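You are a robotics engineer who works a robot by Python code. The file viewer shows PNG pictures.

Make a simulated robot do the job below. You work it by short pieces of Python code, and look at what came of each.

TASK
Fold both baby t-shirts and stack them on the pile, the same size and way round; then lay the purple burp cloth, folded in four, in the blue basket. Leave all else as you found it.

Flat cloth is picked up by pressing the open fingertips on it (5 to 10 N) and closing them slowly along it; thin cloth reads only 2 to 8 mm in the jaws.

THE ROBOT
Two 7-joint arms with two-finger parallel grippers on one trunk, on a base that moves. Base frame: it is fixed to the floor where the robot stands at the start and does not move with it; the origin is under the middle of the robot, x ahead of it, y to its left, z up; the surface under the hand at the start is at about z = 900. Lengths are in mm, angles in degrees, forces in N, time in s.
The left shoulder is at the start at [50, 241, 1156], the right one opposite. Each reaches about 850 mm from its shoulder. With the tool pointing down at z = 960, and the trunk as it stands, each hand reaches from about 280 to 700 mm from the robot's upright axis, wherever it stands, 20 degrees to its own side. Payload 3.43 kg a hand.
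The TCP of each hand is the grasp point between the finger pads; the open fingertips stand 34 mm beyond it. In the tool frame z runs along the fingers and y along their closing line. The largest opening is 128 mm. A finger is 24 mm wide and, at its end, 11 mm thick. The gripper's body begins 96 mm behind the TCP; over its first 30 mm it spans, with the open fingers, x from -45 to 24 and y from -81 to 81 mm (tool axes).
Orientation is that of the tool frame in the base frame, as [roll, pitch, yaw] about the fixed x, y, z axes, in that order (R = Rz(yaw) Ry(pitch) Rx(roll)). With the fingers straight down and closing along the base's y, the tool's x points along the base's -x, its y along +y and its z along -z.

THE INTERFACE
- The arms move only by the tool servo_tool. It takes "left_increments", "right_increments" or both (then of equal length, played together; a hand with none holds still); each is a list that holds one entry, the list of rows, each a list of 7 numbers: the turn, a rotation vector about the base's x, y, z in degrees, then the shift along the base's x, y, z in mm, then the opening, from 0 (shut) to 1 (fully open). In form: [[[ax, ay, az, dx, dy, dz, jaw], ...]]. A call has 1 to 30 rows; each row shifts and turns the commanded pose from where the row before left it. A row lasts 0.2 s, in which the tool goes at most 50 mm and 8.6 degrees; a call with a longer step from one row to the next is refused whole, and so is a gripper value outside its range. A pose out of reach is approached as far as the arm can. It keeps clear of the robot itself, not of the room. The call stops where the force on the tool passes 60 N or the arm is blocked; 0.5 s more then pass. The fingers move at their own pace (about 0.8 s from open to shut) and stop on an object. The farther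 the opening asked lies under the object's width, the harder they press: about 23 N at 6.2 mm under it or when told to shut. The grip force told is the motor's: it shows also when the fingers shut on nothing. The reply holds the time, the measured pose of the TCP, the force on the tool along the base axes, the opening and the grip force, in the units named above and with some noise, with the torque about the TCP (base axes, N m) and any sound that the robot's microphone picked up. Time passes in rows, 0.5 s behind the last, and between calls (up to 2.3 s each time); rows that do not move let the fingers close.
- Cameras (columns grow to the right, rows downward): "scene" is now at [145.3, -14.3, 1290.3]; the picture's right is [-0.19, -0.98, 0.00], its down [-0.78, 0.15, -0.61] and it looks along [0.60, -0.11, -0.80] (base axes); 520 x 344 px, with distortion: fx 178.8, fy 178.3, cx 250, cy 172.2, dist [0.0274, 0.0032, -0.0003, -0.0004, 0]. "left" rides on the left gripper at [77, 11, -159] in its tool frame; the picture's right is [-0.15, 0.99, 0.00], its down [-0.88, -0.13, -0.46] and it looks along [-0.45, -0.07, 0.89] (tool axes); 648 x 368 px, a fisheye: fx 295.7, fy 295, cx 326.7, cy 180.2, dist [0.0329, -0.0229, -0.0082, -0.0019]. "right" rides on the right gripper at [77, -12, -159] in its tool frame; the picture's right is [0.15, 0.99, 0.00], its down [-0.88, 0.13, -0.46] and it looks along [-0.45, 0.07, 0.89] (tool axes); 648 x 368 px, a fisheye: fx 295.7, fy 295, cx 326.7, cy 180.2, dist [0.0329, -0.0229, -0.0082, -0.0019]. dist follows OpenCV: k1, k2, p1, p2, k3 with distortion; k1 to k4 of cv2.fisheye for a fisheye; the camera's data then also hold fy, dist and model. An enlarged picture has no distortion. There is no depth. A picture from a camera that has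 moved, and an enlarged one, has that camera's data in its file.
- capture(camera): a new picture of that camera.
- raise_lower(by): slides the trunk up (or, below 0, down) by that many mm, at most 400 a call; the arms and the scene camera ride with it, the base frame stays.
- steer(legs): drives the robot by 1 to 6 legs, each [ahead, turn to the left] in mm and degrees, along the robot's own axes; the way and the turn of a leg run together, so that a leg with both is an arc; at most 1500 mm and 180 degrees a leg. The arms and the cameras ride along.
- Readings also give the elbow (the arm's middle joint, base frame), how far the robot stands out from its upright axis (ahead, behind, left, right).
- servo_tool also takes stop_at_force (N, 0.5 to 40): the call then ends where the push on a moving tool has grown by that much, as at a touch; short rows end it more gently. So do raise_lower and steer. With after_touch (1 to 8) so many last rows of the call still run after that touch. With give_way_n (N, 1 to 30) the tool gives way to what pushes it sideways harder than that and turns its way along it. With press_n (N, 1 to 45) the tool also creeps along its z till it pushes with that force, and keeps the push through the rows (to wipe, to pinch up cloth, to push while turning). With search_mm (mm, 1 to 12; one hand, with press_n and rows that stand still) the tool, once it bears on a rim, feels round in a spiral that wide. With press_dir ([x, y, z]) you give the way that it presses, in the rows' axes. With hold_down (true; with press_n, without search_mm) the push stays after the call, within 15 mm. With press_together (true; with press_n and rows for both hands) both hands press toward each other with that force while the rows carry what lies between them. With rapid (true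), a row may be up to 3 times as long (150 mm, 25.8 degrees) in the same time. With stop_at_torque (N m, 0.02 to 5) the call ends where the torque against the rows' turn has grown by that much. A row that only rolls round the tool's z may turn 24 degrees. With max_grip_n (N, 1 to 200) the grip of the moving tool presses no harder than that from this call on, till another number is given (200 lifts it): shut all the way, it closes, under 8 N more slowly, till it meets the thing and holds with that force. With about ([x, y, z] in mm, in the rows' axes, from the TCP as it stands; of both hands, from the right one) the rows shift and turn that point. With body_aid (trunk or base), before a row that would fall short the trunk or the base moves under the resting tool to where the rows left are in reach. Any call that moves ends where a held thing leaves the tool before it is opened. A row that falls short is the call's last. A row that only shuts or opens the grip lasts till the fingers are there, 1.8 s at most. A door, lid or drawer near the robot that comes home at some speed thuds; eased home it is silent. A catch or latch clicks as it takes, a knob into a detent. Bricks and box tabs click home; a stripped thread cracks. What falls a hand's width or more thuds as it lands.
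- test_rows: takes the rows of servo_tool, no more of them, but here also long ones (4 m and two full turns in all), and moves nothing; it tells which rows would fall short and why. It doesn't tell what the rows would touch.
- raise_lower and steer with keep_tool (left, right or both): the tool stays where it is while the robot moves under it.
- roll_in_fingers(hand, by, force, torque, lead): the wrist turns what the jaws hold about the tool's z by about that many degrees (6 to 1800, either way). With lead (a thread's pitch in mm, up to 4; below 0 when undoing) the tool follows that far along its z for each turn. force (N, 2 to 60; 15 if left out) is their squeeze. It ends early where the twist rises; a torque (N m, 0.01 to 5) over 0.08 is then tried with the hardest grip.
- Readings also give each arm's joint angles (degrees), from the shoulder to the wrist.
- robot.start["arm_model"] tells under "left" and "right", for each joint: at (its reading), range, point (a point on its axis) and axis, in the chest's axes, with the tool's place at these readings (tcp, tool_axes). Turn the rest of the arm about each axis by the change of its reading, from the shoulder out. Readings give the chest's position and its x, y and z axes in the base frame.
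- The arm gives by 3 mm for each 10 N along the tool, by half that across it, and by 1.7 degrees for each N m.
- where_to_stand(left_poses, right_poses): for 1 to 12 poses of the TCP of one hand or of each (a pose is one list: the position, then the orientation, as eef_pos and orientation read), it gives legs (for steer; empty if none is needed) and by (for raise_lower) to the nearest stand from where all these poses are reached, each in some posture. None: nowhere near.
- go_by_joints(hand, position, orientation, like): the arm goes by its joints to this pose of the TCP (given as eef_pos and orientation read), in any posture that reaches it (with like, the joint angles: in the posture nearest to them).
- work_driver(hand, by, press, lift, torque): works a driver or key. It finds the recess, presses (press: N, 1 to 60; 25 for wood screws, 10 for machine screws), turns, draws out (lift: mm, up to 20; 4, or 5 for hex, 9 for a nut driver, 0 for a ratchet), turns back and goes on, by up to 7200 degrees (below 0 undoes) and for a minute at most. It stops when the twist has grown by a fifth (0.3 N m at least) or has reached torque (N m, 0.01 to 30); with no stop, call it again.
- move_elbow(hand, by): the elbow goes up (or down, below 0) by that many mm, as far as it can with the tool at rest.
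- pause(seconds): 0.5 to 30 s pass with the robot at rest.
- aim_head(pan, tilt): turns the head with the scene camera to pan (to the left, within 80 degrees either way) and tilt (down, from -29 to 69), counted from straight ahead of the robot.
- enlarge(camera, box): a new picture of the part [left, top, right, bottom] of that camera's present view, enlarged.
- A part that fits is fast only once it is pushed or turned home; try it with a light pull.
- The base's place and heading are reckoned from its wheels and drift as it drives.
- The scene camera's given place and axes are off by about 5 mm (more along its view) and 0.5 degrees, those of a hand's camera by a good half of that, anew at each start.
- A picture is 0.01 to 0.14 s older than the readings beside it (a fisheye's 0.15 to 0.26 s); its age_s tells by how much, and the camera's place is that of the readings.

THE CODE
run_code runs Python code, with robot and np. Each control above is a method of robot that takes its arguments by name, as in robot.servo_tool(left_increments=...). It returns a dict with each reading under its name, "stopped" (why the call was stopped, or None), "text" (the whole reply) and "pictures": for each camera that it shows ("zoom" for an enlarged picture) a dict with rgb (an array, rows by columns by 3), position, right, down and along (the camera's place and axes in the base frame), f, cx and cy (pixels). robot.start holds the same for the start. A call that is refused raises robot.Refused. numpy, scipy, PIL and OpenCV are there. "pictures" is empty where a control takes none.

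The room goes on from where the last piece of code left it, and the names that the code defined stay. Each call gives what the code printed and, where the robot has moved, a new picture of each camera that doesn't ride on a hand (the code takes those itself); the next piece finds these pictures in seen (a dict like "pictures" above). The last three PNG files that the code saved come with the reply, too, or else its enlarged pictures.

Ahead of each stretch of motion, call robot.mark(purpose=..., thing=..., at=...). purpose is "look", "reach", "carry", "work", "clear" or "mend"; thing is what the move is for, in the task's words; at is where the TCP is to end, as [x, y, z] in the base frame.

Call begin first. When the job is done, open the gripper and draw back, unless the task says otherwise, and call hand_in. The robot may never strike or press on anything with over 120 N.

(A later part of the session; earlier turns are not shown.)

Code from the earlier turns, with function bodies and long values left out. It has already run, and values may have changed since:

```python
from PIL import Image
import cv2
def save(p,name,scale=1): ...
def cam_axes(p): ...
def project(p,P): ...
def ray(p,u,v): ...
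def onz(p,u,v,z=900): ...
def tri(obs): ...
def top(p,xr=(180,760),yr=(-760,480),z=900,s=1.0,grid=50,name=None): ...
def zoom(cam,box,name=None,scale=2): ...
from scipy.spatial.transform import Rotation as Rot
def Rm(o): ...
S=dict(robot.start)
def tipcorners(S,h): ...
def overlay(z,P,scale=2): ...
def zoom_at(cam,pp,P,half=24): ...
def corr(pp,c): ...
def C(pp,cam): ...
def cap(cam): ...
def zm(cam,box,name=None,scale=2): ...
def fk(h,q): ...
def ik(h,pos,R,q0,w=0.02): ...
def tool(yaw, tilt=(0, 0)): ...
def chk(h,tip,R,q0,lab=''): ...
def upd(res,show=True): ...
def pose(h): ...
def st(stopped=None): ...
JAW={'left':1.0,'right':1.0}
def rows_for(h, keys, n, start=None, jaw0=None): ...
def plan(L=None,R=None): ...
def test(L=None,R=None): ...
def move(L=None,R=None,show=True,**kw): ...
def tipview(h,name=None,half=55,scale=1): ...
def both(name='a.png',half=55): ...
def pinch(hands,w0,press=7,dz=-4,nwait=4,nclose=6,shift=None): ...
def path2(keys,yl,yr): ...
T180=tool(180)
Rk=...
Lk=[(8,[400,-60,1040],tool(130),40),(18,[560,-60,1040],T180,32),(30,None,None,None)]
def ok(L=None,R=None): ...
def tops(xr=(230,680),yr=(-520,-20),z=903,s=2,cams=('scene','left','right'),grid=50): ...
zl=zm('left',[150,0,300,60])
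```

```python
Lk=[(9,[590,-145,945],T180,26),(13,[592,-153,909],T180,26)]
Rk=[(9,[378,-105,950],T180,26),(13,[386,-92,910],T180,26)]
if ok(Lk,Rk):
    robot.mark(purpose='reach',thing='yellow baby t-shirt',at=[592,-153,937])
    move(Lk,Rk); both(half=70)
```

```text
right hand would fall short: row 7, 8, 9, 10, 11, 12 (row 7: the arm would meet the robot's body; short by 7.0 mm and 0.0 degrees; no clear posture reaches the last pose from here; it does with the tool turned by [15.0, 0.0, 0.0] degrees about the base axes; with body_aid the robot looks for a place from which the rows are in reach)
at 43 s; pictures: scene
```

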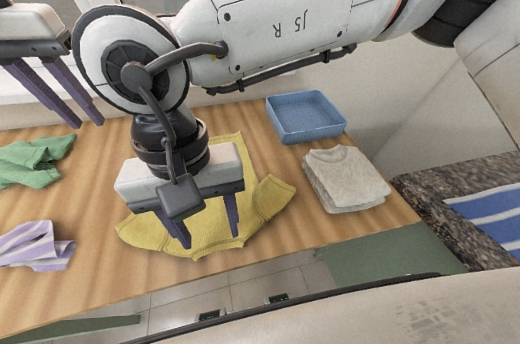

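```python
def toolc(yaw,lean=0,side=0):
    # lean: fingers lean away from the camera side (about the closing axis); side: fingers lean toward tool +y
    return Rm([180,0,yaw])@Rot.from_euler('y',-lean,degrees=True).as_matrix()@Rot.from_euler('x',-side,degrees=True).as_matrix()
print(toolc(180,20)[:,2],toolc(180,0,20)[:,2],toolc(180)[:,1])
for tip,R in [([400,-105,910],T180),([395,-97,910],toolc(150,-8)),([392,-92,910],toolc(135,-10)),([392,-92,910],toolc(135,-5)),([410,-118,910],T180),([386,-92,910],toolc(180,-10))]:
    print(tip,R[:,2].round(2),end=' ')
    Rk=[(9,np.array(tip)+[-8,-13,40],R,26),(13,tip,R,26)]
    ok(Lk,Rk)
```

```text
[ 0.34  0.   -0.94] [ 0.    0.34 -0.94] [0. 1. 0.]
[400, -105, 910] [ 0.  0. -1.] right hand would fall short: row 8, 9, 10, 11, 12 (row 8: the arm would meet the robot's body; short by 12.0 mm and 1.0 degrees; no clear posture reaches the last pose from here; it does with the tool turned by [11.0, 11.0, 0.0] degrees about the base axes; with body_aid the robot looks for a place from which the rows are in reach)
[395, -97, 910] [-0.12  0.07 -0.99] right hand would fall short: row 9, 10, 11, 12, 13 (row 9: the arm would meet the robot's body; short by 11.0 mm and 1.0 degrees; no clear posture reaches the last pose from here; it does with the tool turned by [14.0, 4.0, -2.0] degrees about the base axes; with body_aid the robot looks for a place from which the rows are in reach)
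[392, -92, 910] [-0.12  0.12 -0.98] right hand would fall short: row 9, 11, 12, 13 (row 9: the arm would meet the robot's body; short by 5.0 mm and 1.0 degrees; no clear posture reaches the last pose from here; it does with the tool turned by [11.0, 11.0, 0.0] degrees about the base axes; with body_aid the robot looks for a place from which the rows are in reach)
[392, -92, 910] [-0.06  0.06 -1.  ] right hand would fall short: row 8, 9, 11, 12, 13 (row 8: the arm would meet the robot's body; short by 9.0 mm and 2.0 degrees; no clear posture reaches the last pose from here; it does with the tool turned by [11.0, 11.0, 0.0] degrees about the base axes; with body_aid the robot looks for a place from which the rows are in reach)
[410, -118, 910] [ 0.  0. -1.] right hand would fall short: row 9, 10, 11, 12, 13 (row 9: the arm would meet the robot's body; short by 9.0 mm and 0.0 degrees; no clear posture reaches the last pose from here; it does with the tool turned by [11.0, 11.0, 0.0] degrees about the base axes; with body_aid the robot looks for a place from which the rows are in reach)
[386, -92, 910] [-0.17  0.   -0.98] right hand would fall short: row 7, 8, 9, 10, 11, 12, 13 (row 7: the arm would meet the robot's body; short by 10.0 mm and 0.0 degrees; no clear posture reaches the last pose from here; it does with the tool turned by [15.0, 0.0, -3.0] degrees about the base axes; with body_aid the robot looks for a place from which the rows are in reach)
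at 43 s; pictures: scene
```

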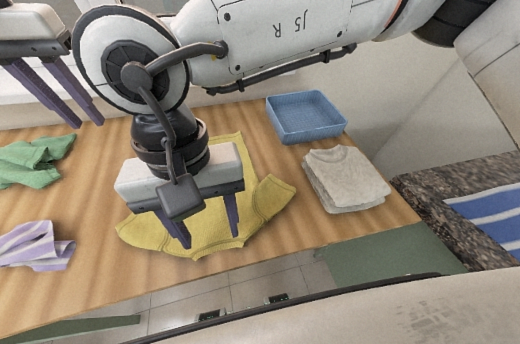

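```python
robot.mark(purpose='reach',thing='yellow baby t-shirt',at=[386,-92,937])
res=robot.steer(legs=[[0,13]]); upd(res)
Lk=[(9,[588,-135,945],T180,26),(13,[592,-153,909],T180,26)]
Rk=[(9,[378,-105,950],T180,26),(13,[386,-92,910],T180,26)]
ok(Lk,Rk)
V=tops(cams=('right','scene'))
```

```text
t 44.1 stopped None base [27.1, -283.8, 9.8] chest [26.8, -284.4, 1155.8]
  left tip [ 497.6   51.4 1039.1] ori [180.0, 0.1, -167.1] F [-0.4, 0.6, 0.3] w 31.3 g 0.0 q [120, 38, -109, 79, 112, -95, 41]
  right tip [ 278.2 -212.9  960.3] ori [179.9, -9.9, -167.1] F [0.7, 1.3, -1.9] w 69.9 g 0.0 q [109, 8, -93, 111, -63, 82, -84]
every row is in reach
at 44 s; pictures: scene, a.png, b.png
```

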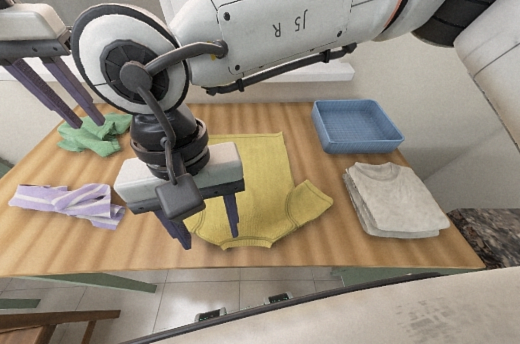

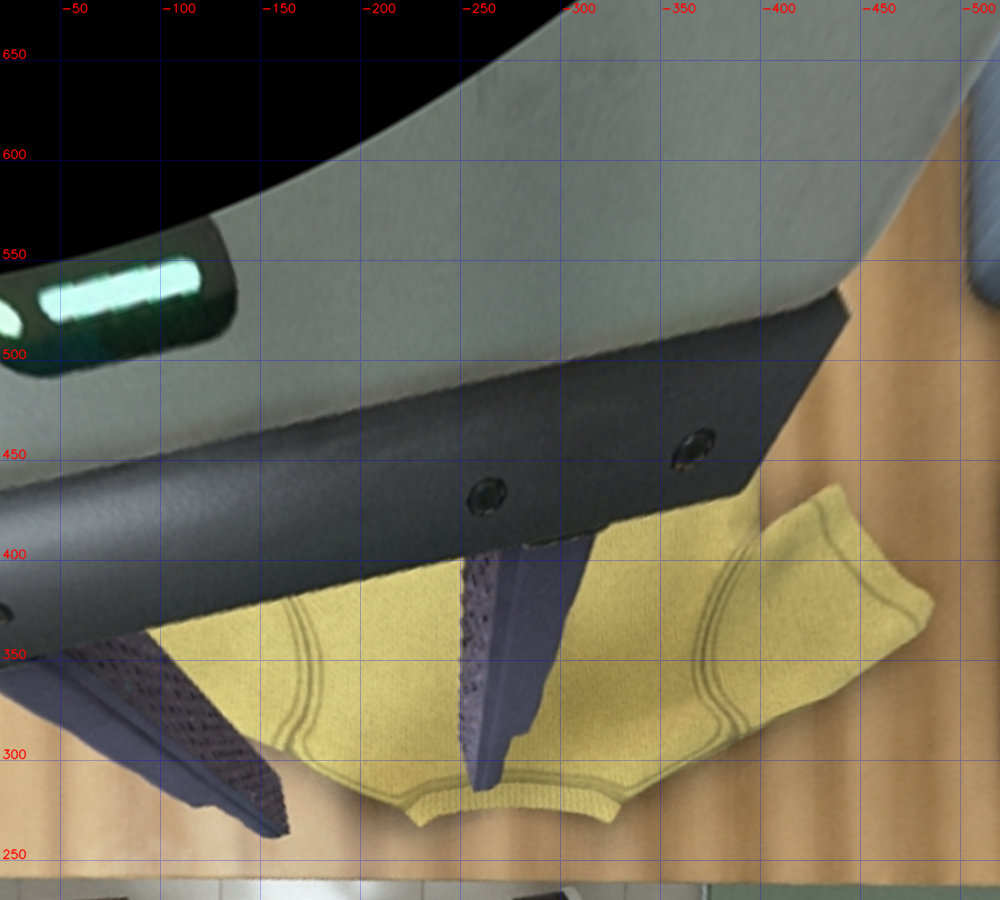

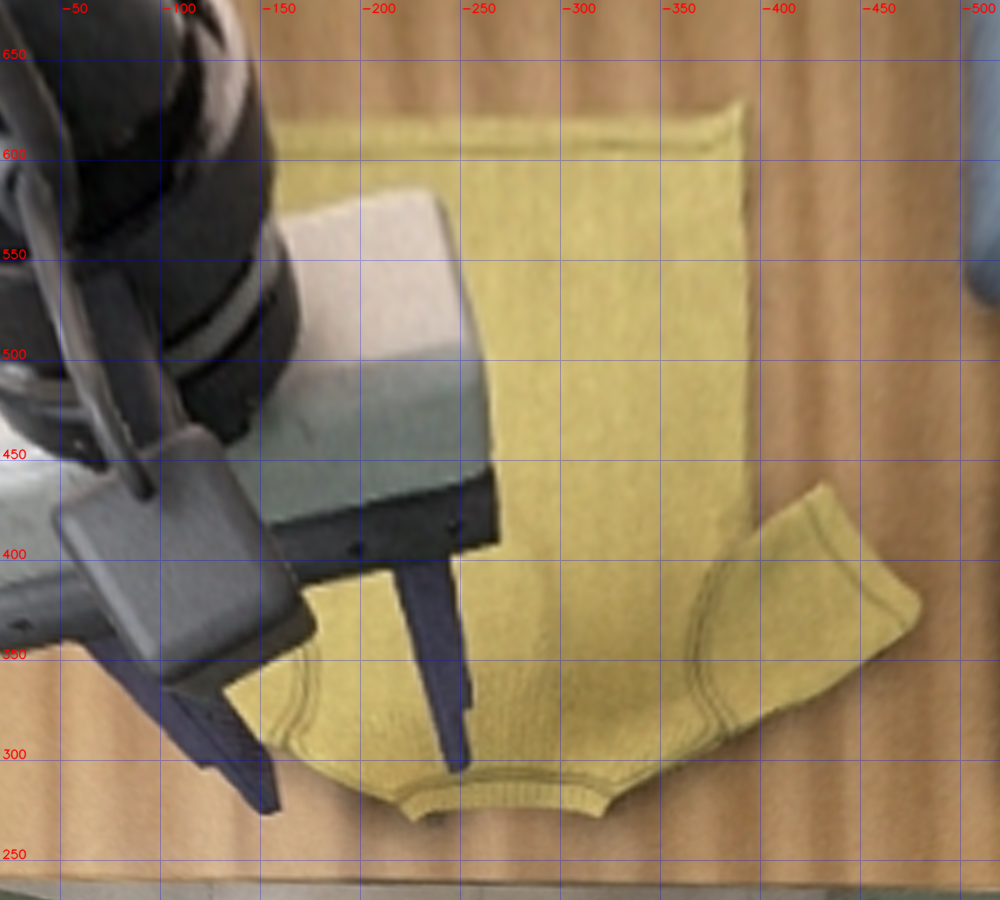

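```python
move(Lk,Rk); a,b=both(half=70)
def tiptop(zs,name='b.png',z=904,half=60,s=5):
    ims=[]
    for h,zz in zs.items():
        c=pose(h)[0]; xr=(round(c[0])-half,round(c[0])+half); yr=(round(c[1])-half,round(c[1])+half)
        im=top(zz,xr=xr,yr=yr,z=z,s=s,grid=20); R=pose(h)[1]; w=S[h+'_width']/2
        for sy in(1,-1):
            q=np.array([c+R@[sx*12,sy*(w+t),0] for sx,t in((1,0),(1,11),(-1,11),(-1,0))])
            cv2.polylines(im,[np.int32(np.c_[(yr[1]-q[:,1])*s,(xr[1]-q[:,0])*s])],True,(255,0,0),1)
        ims.append(im)
    Image.fromarray(np.hstack(ims)).save(name)
tiptop({'left':a,'right':b})
```

```text
t 47.8 stopped None base [27.1, -283.8, 9.8] chest [27.0, -284.4, 1155.5]
  left tip [ 591.8 -152.9  909.1] ori [-179.9, 0.0, 180.0] F [-1.3, -0.3, 1.5] w 28.3 g 0.1 q [93, 3, -92, 50, 94, -91, 37]
  right tip [386.1 -92.3 909.7] ori [179.9, 0.1, -180.0] F [0.3, 0.3, -0.3] w 26.0 g 0.1 q [104, -10, -101, 78, -73, 80, -85]
at 48 s; pictures: scene, a.png, b.png
```

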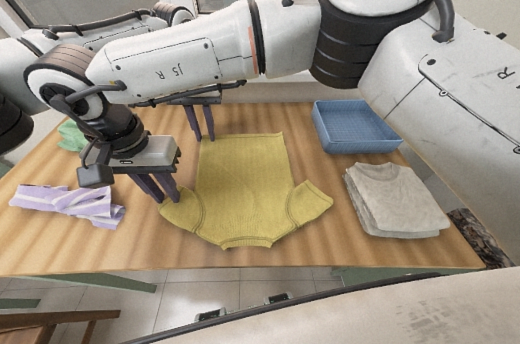

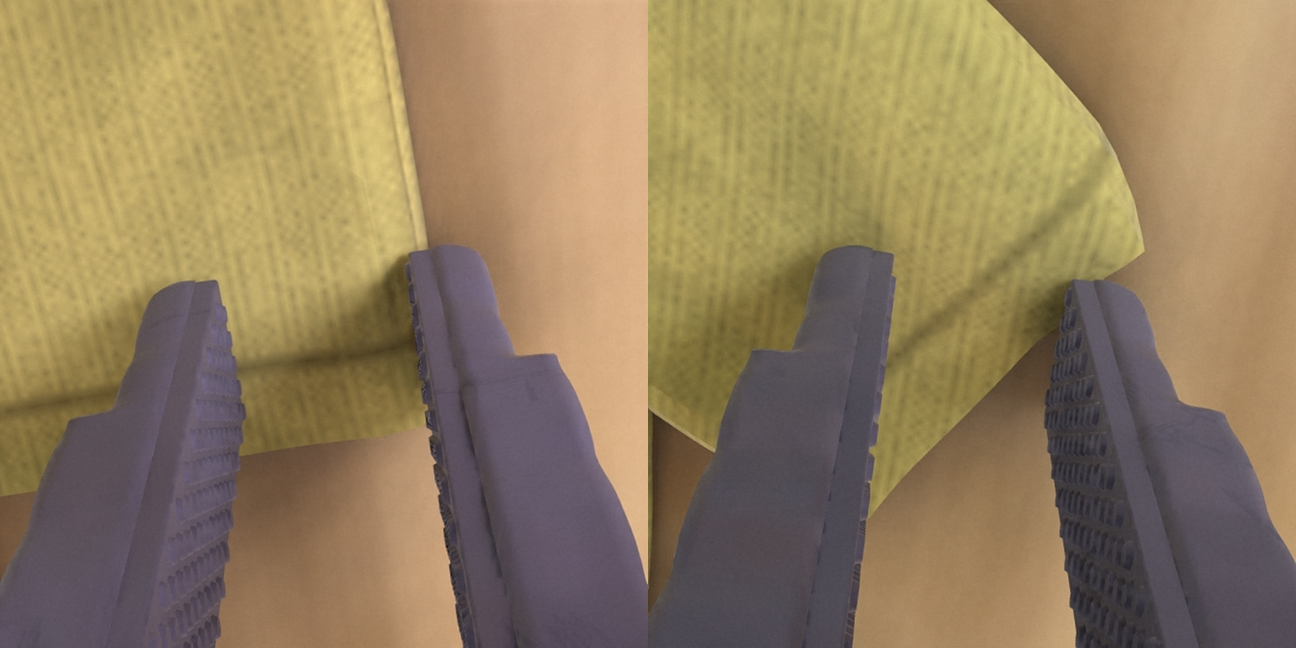

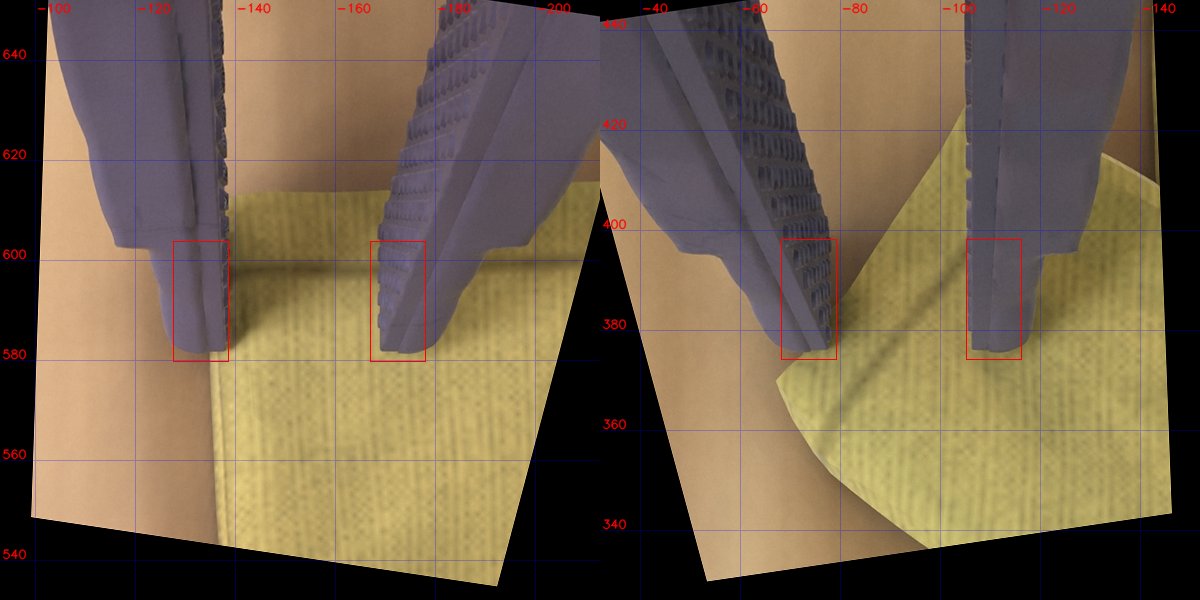

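```python
def pinch(hands,press=7,dz=-5,nwait=3,nclose=8,shift=None,drift=None,w0=None,**kw):
    a={}
    for h in hands:
        s=(shift or {}).get(h,[0,0]); d=np.array((drift or {}).get(h,[0,0]),float)/nclose; w=JAW[h]*128 if w0 is None else w0
        z=dz[h] if isinstance(dz,dict) else dz
        rows=[[0,0,0,s[0],s[1],z,w/128]]+[[0,0,0,0,0,0,w/128]]*nwait+[[0,0,0,float(d[0]),float(d[1]),0,w/128*(1-i/nclose)] for i in range(1,nclose+1)]+[[0,0,0,0,0,0,0]]*2
        a[h+'_increments']=[rows]; JAW[h]=0
    res=robot.servo_tool(**a,press_n=press,**kw); upd(res); return res
res=pinch(['left','right'],shift={'left':[0,-1],'right':[-4,-3]},drift={'left':[0,-11],'right':[0,-10]},dz={'left':-5,'right':-6})
a,b=both(half=70)
```

```text
t 50.7 stopped None base [27.1, -283.8, 9.8] chest [26.1, -284.5, 1155.6]
  left tip [ 592.  -164.5  903.5] ori [-179.9, 0.1, -179.9] F [-1.5, 0.6, 6.8] w 3.7 g 6.4 q [93, 2, -92, 49, 93, -90, 38]
  right tip [ 381.4 -102.6  902.9] ori [179.8, 0.0, -180.0] F [0.6, 4.6, 6.8] w 2.1 g 22.9 q [104, -8, -102, 82, -74, 79, -83]
at 51 s; pictures: scene, a.png
```

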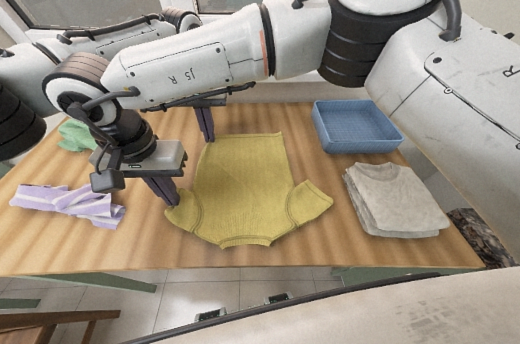

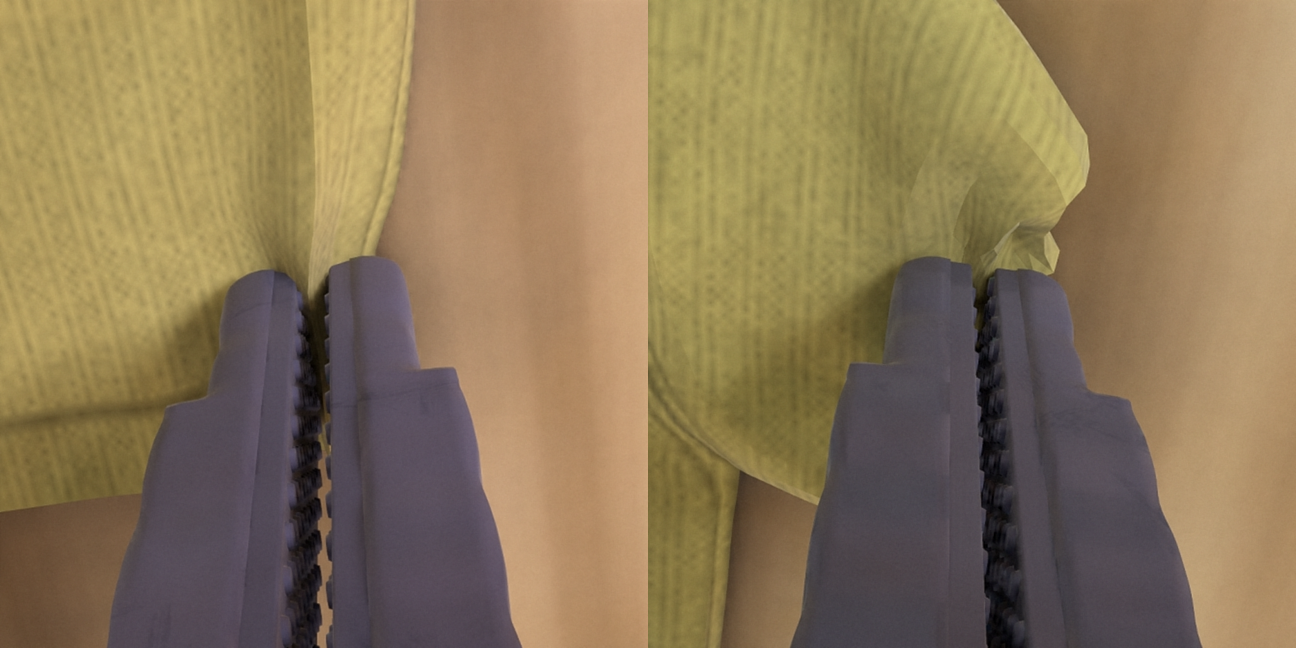

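```python
def arc(h,yf,yend,zend,n,side,lean=0,hk=0.92,yaw=180,xend=None,z0=903):
    p0,_=pose(h); L=abs(p0[1]-yf); keys=[]
    for f in(0.25,0.5,0.75,1.0):
        th=np.pi*f; y=(p0[1]+yend)/2+(p0[1]-yend)/2*np.cos(th); z=z0+(zend-z0)*f+(L*hk-(zend-z0)*0.25)*np.sin(th)
        x=p0[0] if xend is None else p0[0]+(xend-p0[0])*f
        keys.append((round(n*f),[x,y,z],toolc(yaw,lean*f,side*f),0))
    return keys
Lk=arc('left',-198.5,-226,919,16,15,6,hk=1.0); Rk=arc('right',-198.5,-280,917,16,22,0)
print([k[1] for k in Lk],[k[1] for k in Rk])
if ok(Lk,Rk):
    robot.mark(purpose='work',thing='yellow baby t-shirt',at=[381,-293,949])
    move(Lk,Rk); a,b=both(half=100); zm('scene',[150,115,340,255],'b.png')
```

```text
[[np.float64(591.9594445534948), np.float64(-173.47167351218437), np.float64(928.2420268726539)], [np.float64(591.9594445534948), np.float64(-195.22961875219949), np.float64(941.040762495601)], [np.float64(591.9594445534948), np.float64(-216.9875639922146), np.float64(936.2420268726539)], [np.float64(591.9594445534948), np.float64(-226.0), np.float64(919.0)]] [[np.float64(381.4), np.float64(-128.5636822978839), np.float64(966.4238968081052)], [np.float64(381.4), np.float64(-191.29065892594122), np.float64(994.7451875762682)], [np.float64(381.4), np.float64(-254.0176355539985), np.float64(973.4238968081052)], [np.float64(381.4), np.float64(-280.0), np.float64(917.0)]]
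every row is in reach
t 54.4 stopped None base [27.1, -283.8, 9.8] chest [26.9, -284.4, 1156.3]
  left tip [ 592.2 -226.8  915.5] ori [165.2, 6.0, 179.7] F [0.2, -0.6, 0.7] w 3.5 g 6.1 q [95, -17, -97, 38, 85, -95, 45]
  right tip [ 381.5 -281.9  913.9] ori [158.4, -0.1, 179.9] F [-0.4, -0.3, 0.3] w 2.1 g 23.2 q [100, 46, -100, 130, -87, 62, -87]
at 55 s; pictures: scene, a.png, b.png
```

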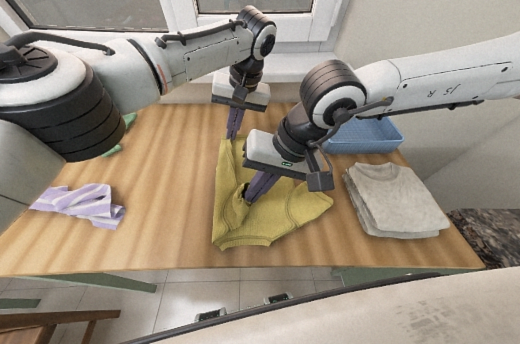

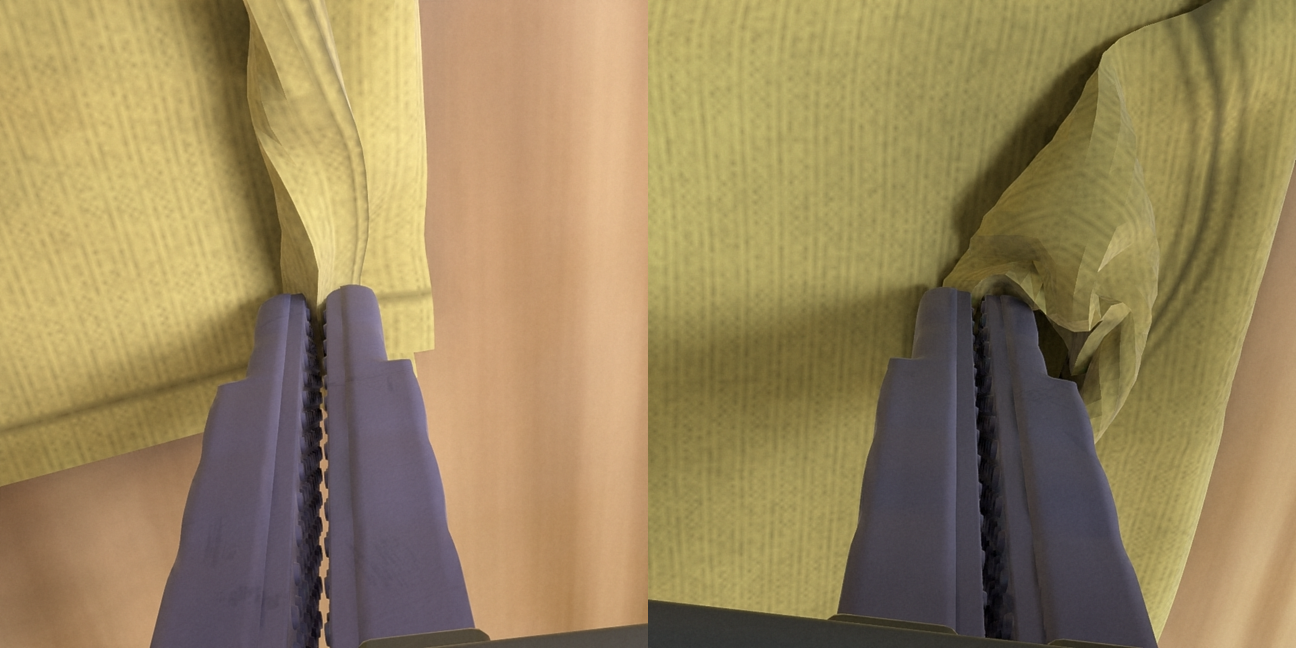

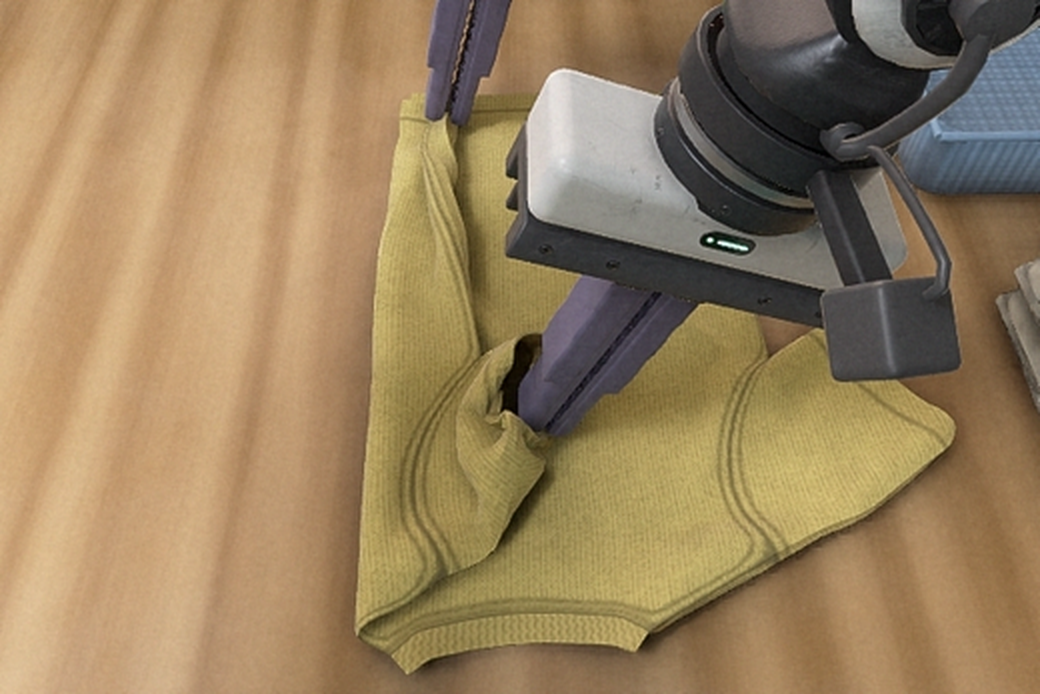

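```python
zs=zm('scene',[170,115,340,255])
top(zs,xr=(240,660),yr=(-500,-140),z=908,s=2.5,name='a.png',grid=20);
top(cap('left'),xr=(450,660),yr=(-420,-140),z=908,s=3,name='b.png',grid=20);
```

```text
at 55 s; pictures: a.png, b.png
```

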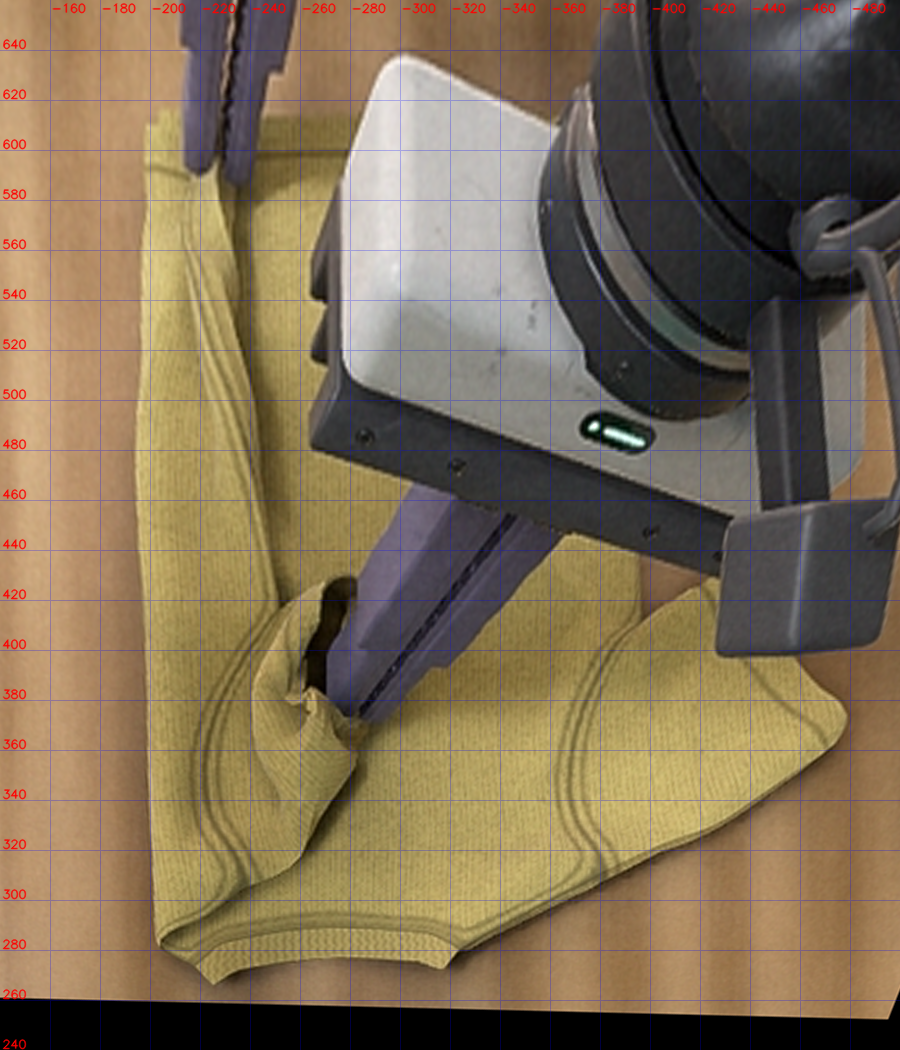

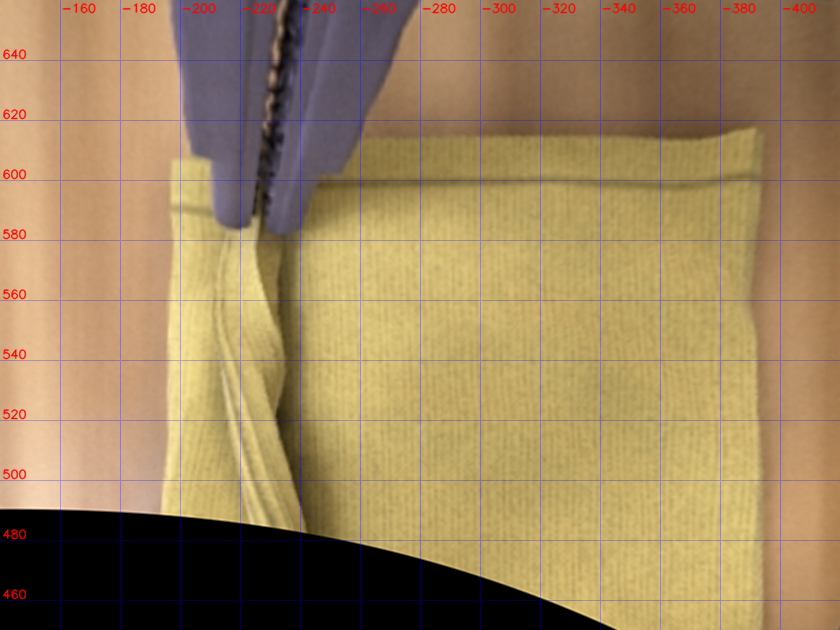

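```python
pl,Rl=pose('left'); pr,Rr=pose('right')
Lk=[(4,pl+[0,-6,1],None,20),(9,pl+[0,-38,0],toolc(180,8,8),20),(14,pl+[-10,-50,70],toolc(180,10,0),26)]
Rk=[(4,pr+[0,-9,3],None,16),(9,pr+[0,-48,3],toolc(180,0,15),16),(14,pr+[0,-85,80],toolc(180,0,0),26)]
if ok(Lk,Rk):
    robot.mark(purpose='clear',thing='yellow baby t-shirt',at=[381,-367,1028])
    move(Lk,Rk); zs=zm('scene',[170,115,340,255],'a.png'); save(cap('right'),'b.png',2); save(cap('left'),'c.png',2)
```

```text
left hand would fall short: row 5 (row 5: the arm would meet the robot's body; short by 4.0 mm and 0.0 degrees; another posture of the arm reaches the last pose; with body_aid the robot looks for a place from which the rows are in reach)
at 55 s; pictures: scene
```

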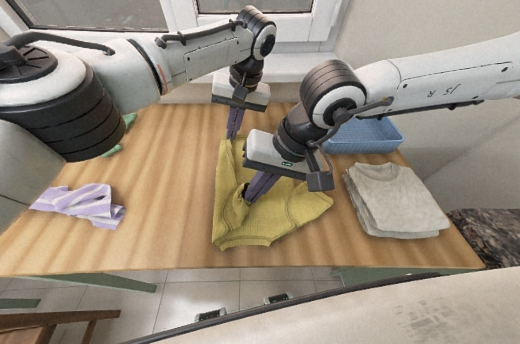

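```python
Lk=[(4,pl+[0,-6,1],toolc(180,6,11),20),(9,pl+[0,-38,0],toolc(180,7,2),20),(14,pl+[-10,-45,70],toolc(180,8,-4),26)]
if ok(Lk,Rk):
    robot.mark(purpose='clear',thing='yellow baby t-shirt',at=[381,-367,1028])
    move(Lk,Rk); zs=zm('scene',[170,115,340,255],'a.png'); save(cap('right'),'b.png',2); save(cap('left'),'c.png',2)
```

```text
every row is in reach
t 58.3 stopped None base [27.1, -283.8, 9.8] chest [26.9, -284.5, 1156.5]
  left tip [ 582.1 -271.2  985.6] ori [-176.2, 7.8, -180.0] F [-1.3, -1.5, 1.2] w 26.5 g 0.2 q [100, -6, -86, 54, 92, -90, 50]
  right tip [ 382.2 -366.7  993.8] ori [179.7, 0.0, -179.8] F [-0.1, 0.7, -1.3] w 26.9 g 0.0 q [116, 42, -96, 124, -68, 89, -90]
at 58 s; pictures: scene, a.png, b.png, c.png
```

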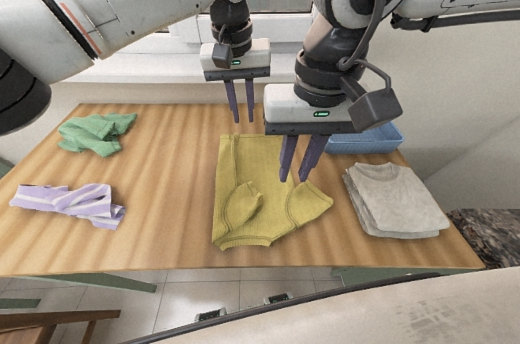

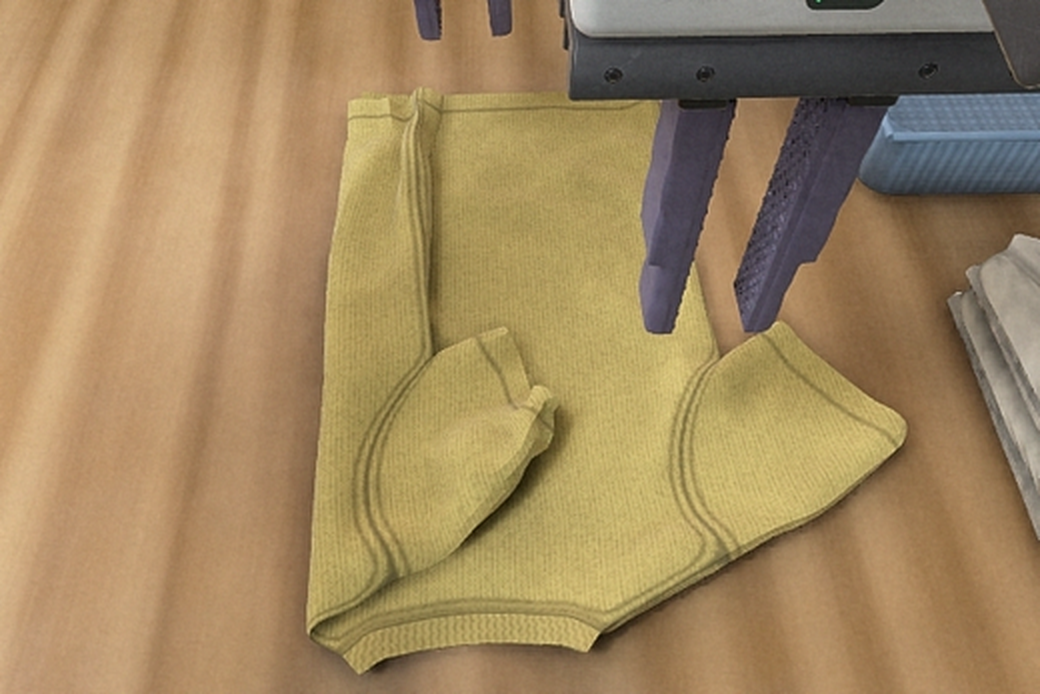

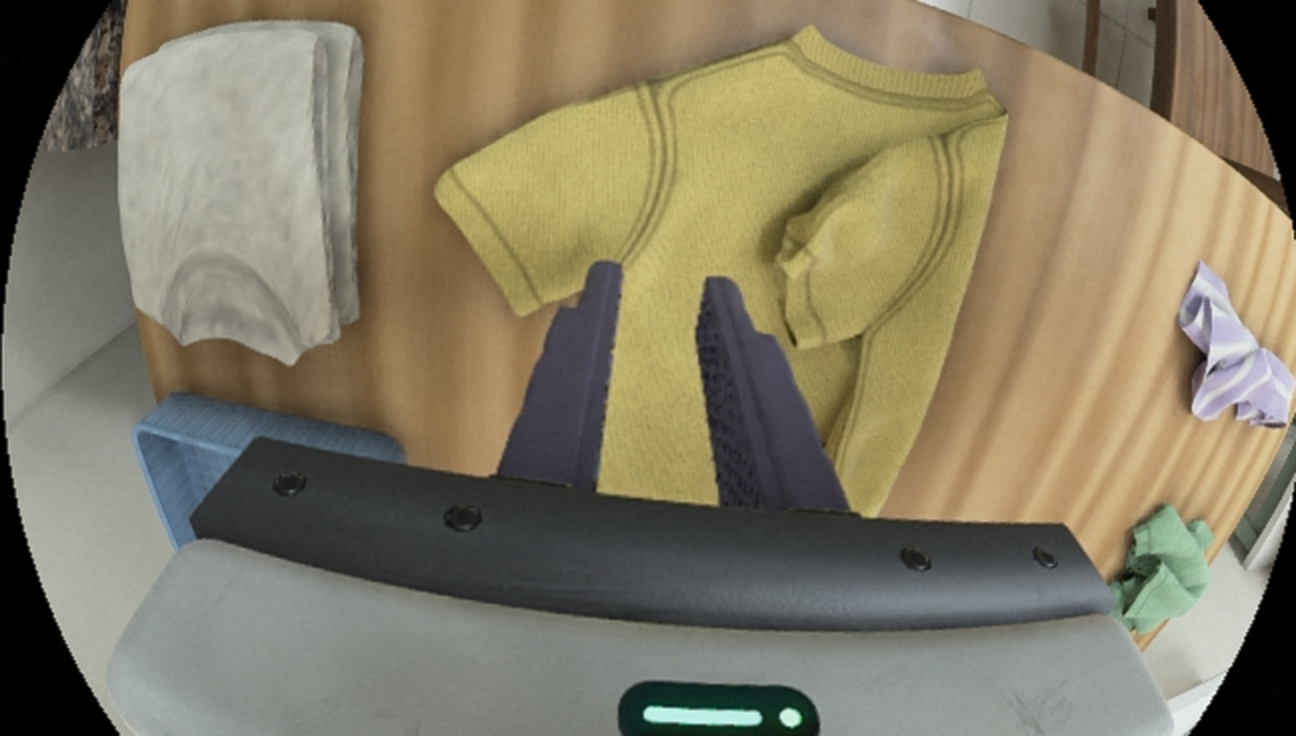

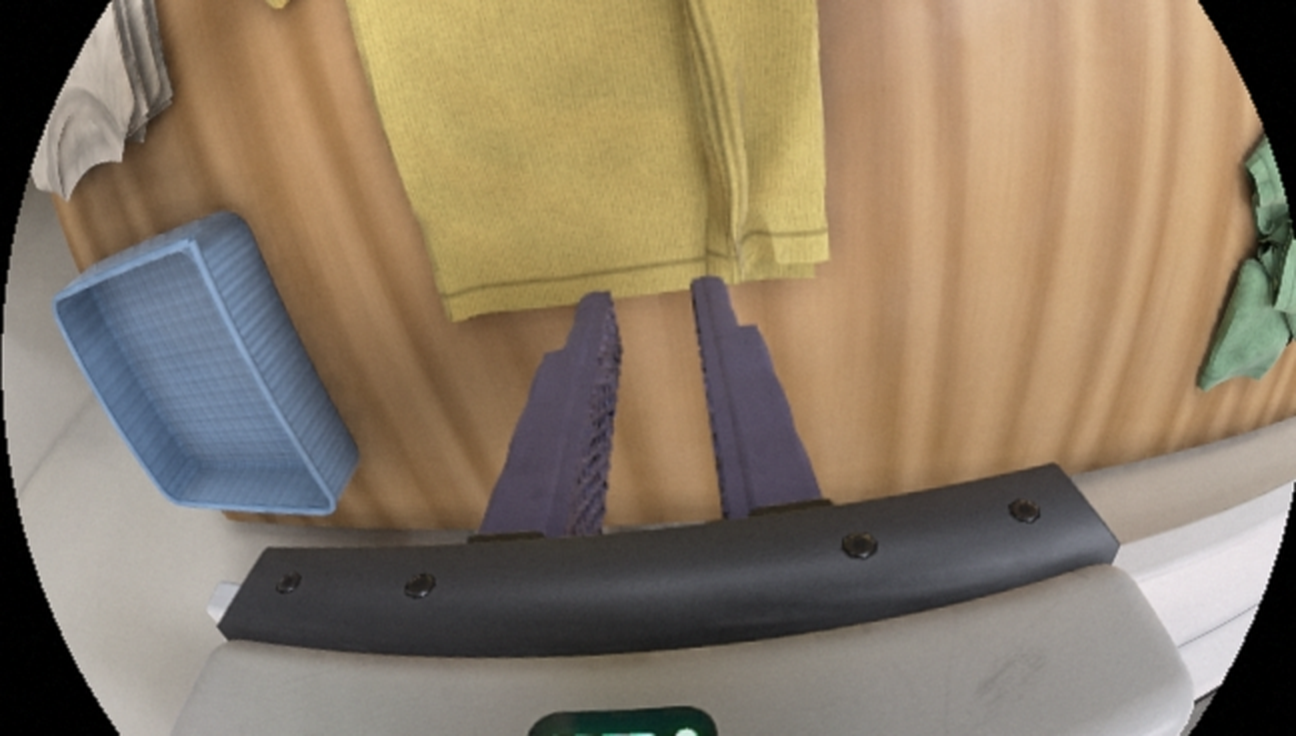

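```python
robot.mark(purpose='reach',thing='yellow baby t-shirt',at=[378,-447,937])
res=robot.steer(legs=[[0,-18]]); upd(res)
V=tops(cams=('right','left'),xr=(230,680),yr=(-560,-140),grid=20,z=904)
Lk=[(6,[500,-320,990],toolc(176,4),30),(12,[395,-360,975],T180,30),(17,[379,-440,935],T180,30),(20,[378,-447,910],T180,30)]
Rk=[(6,[420,-560,1000],toolc(176),26),(12,[570,-490,990],toolc(180),22),(17,[592,-388,940],T180,22),(20,[592,-379,910],T180,22)]
ok(Lk,Rk)
```

```text
t 60.0 stopped None base [27.0, -284.6, -7.9] chest [26.8, -284.7, 1156.5]
  left tip [ 559.6 -442.1  985.3] ori [-176.3, 7.8, 162.2] F [-1.3, 0.4, 1.7] w 26.5 g 0.2 q [100, -6, -86, 54, 92, -90, 50]
  right tip [ 339.7 -471.1  993.4] ori [179.7, 0.0, 162.4] F [-0.2, 0.3, -0.7] w 26.9 g 0.2 q [116, 42, -96, 124, -68, 89, -90]
every row is in reach
at 60 s; pictures: scene, a.png, b.png
```

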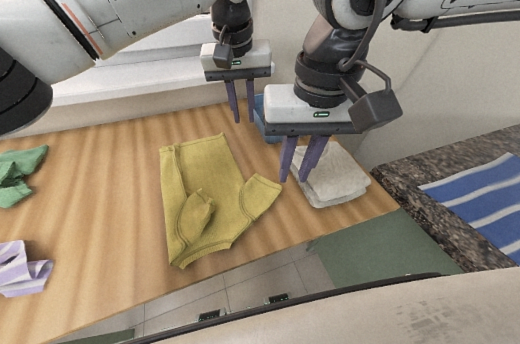

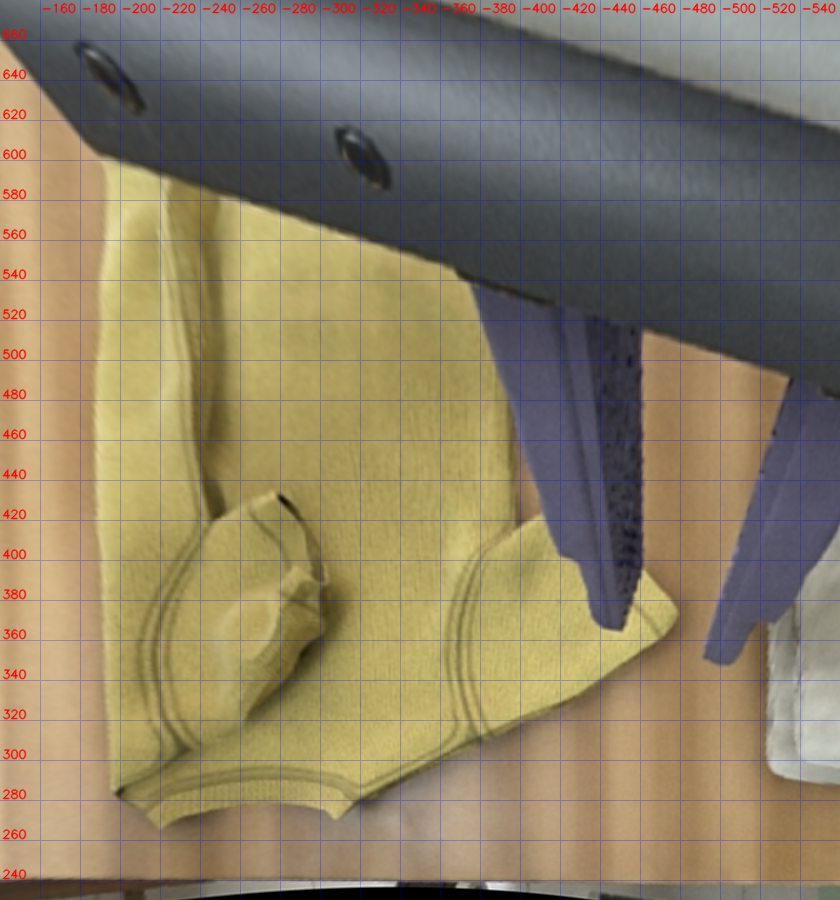

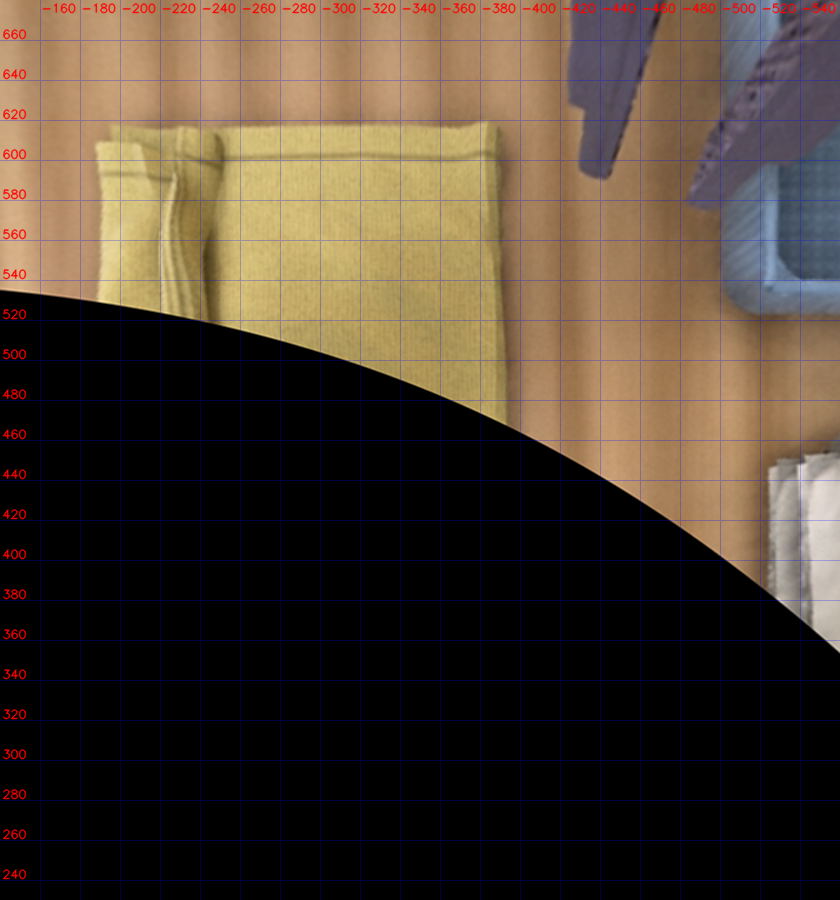

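```python
Rk[-1]=(20,[594,-376,910],T180,22); Rk[-2]=(17,[592,-386,940],T180,22)
if ok(Lk,Rk):
    move(Lk,Rk); a,b=both(half=70); tiptop({'left':a,'right':b})
```

```text
every row is in reach
t 64.4 stopped None base [27.0, -284.6, -7.9] chest [26.9, -284.6, 1156.8]
  left tip [ 378.2 -447.1  909.5] ori [179.9, 0.2, 180.0] F [-0.7, -0.9, 0.0] w 29.4 g 0.0 q [95, -6, -91, 85, 95, -89, 99]
  right tip [ 594.1 -376.3  909.7] ori [179.8, 0.0, -180.0] F [0.5, -0.7, 0.1] w 20.9 g 0.0 q [96, 0, -98, 49, -80, 88, -140]
at 64 s; pictures: scene, a.png, b.png
```

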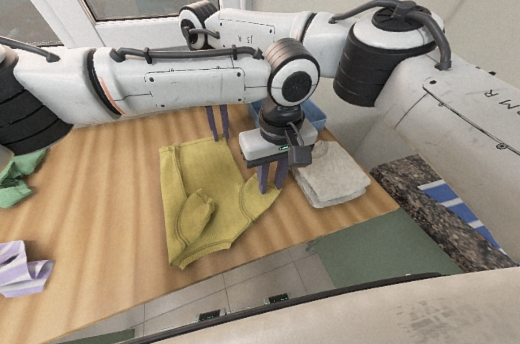

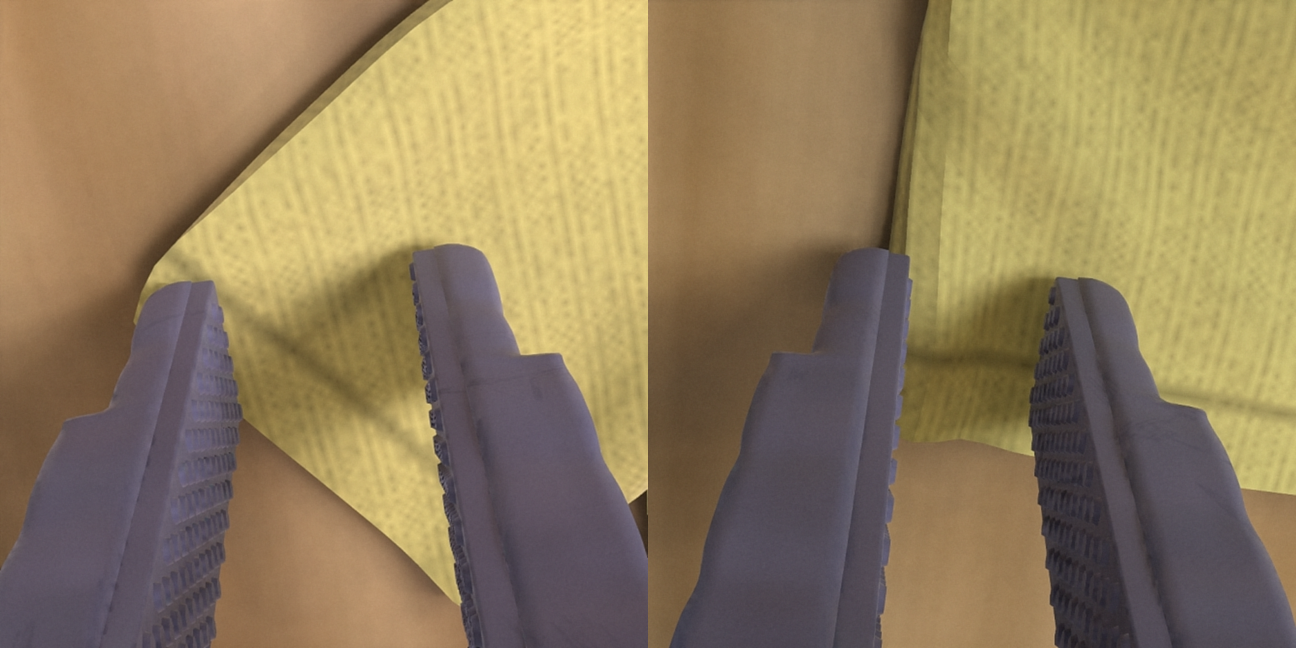

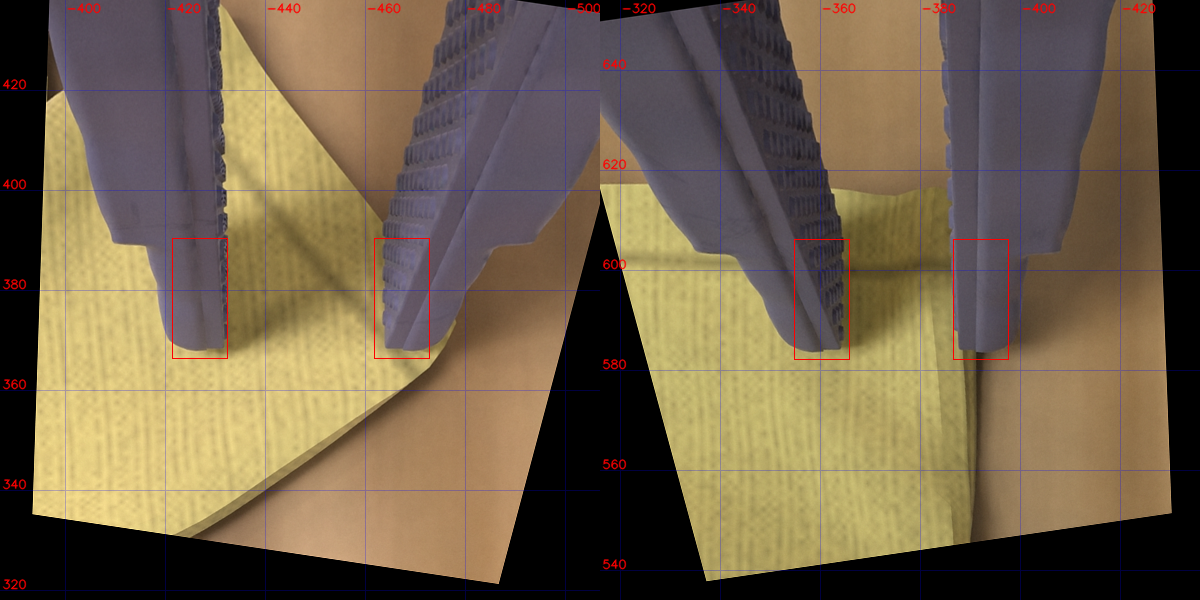

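```python
def pinch(hands,press=7,dz=-5,nwait=3,nclose=7,shift=None,drift=None,w0=None,**kw):
    a={}
    for h in hands:
        s=(shift or {}).get(h,[0,0]); d=np.array((drift or {}).get(h,[0,0]),float)/nclose; w=JAW[h]*128 if w0 is None else w0
        z=dz[h] if isinstance(dz,dict) else dz
        ws=list(np.linspace(w,8,nclose)[1:])+[0]
        rows=[[0,0,0,s[0],s[1],z,w/128]]+[[0,0,0,0,0,0,w/128]]*nwait+[[0,0,0,float(d[0]),float(d[1]),0,float(x)/128] for x in ws]+[[0,0,0,0,0,0,0]]*2
        a[h+'_increments']=[rows]; JAW[h]=0
    res=robot.servo_tool(**a,press_n=press,**kw); upd(res); return res
res=pinch(['left','right'],shift={'left':[0,0],'right':[0,1]},drift={'left':[0,12],'right':[0,7]},dz=-6)
a,b=both(half=70)
```

```text
t 67.2 stopped None base [27.0, -284.6, -7.9] chest [26.0, -284.6, 1156.8]
  left tip [ 377.6 -436.3  903.2] ori [-179.8, 0.1, -179.9] F [-1.7, -2.0, 6.2] w 1.8 g 19.9 q [94, -4, -91, 88, 94, -88, 100]
  right tip [ 594.2 -368.8  902.5] ori [-179.9, 0.2, 179.8] F [0.1, -2.4, 7.0] w 1.8 g 14.1 q [95, -1, -99, 47, -80, 87, -140]
at 67 s; pictures: scene, a.png
```

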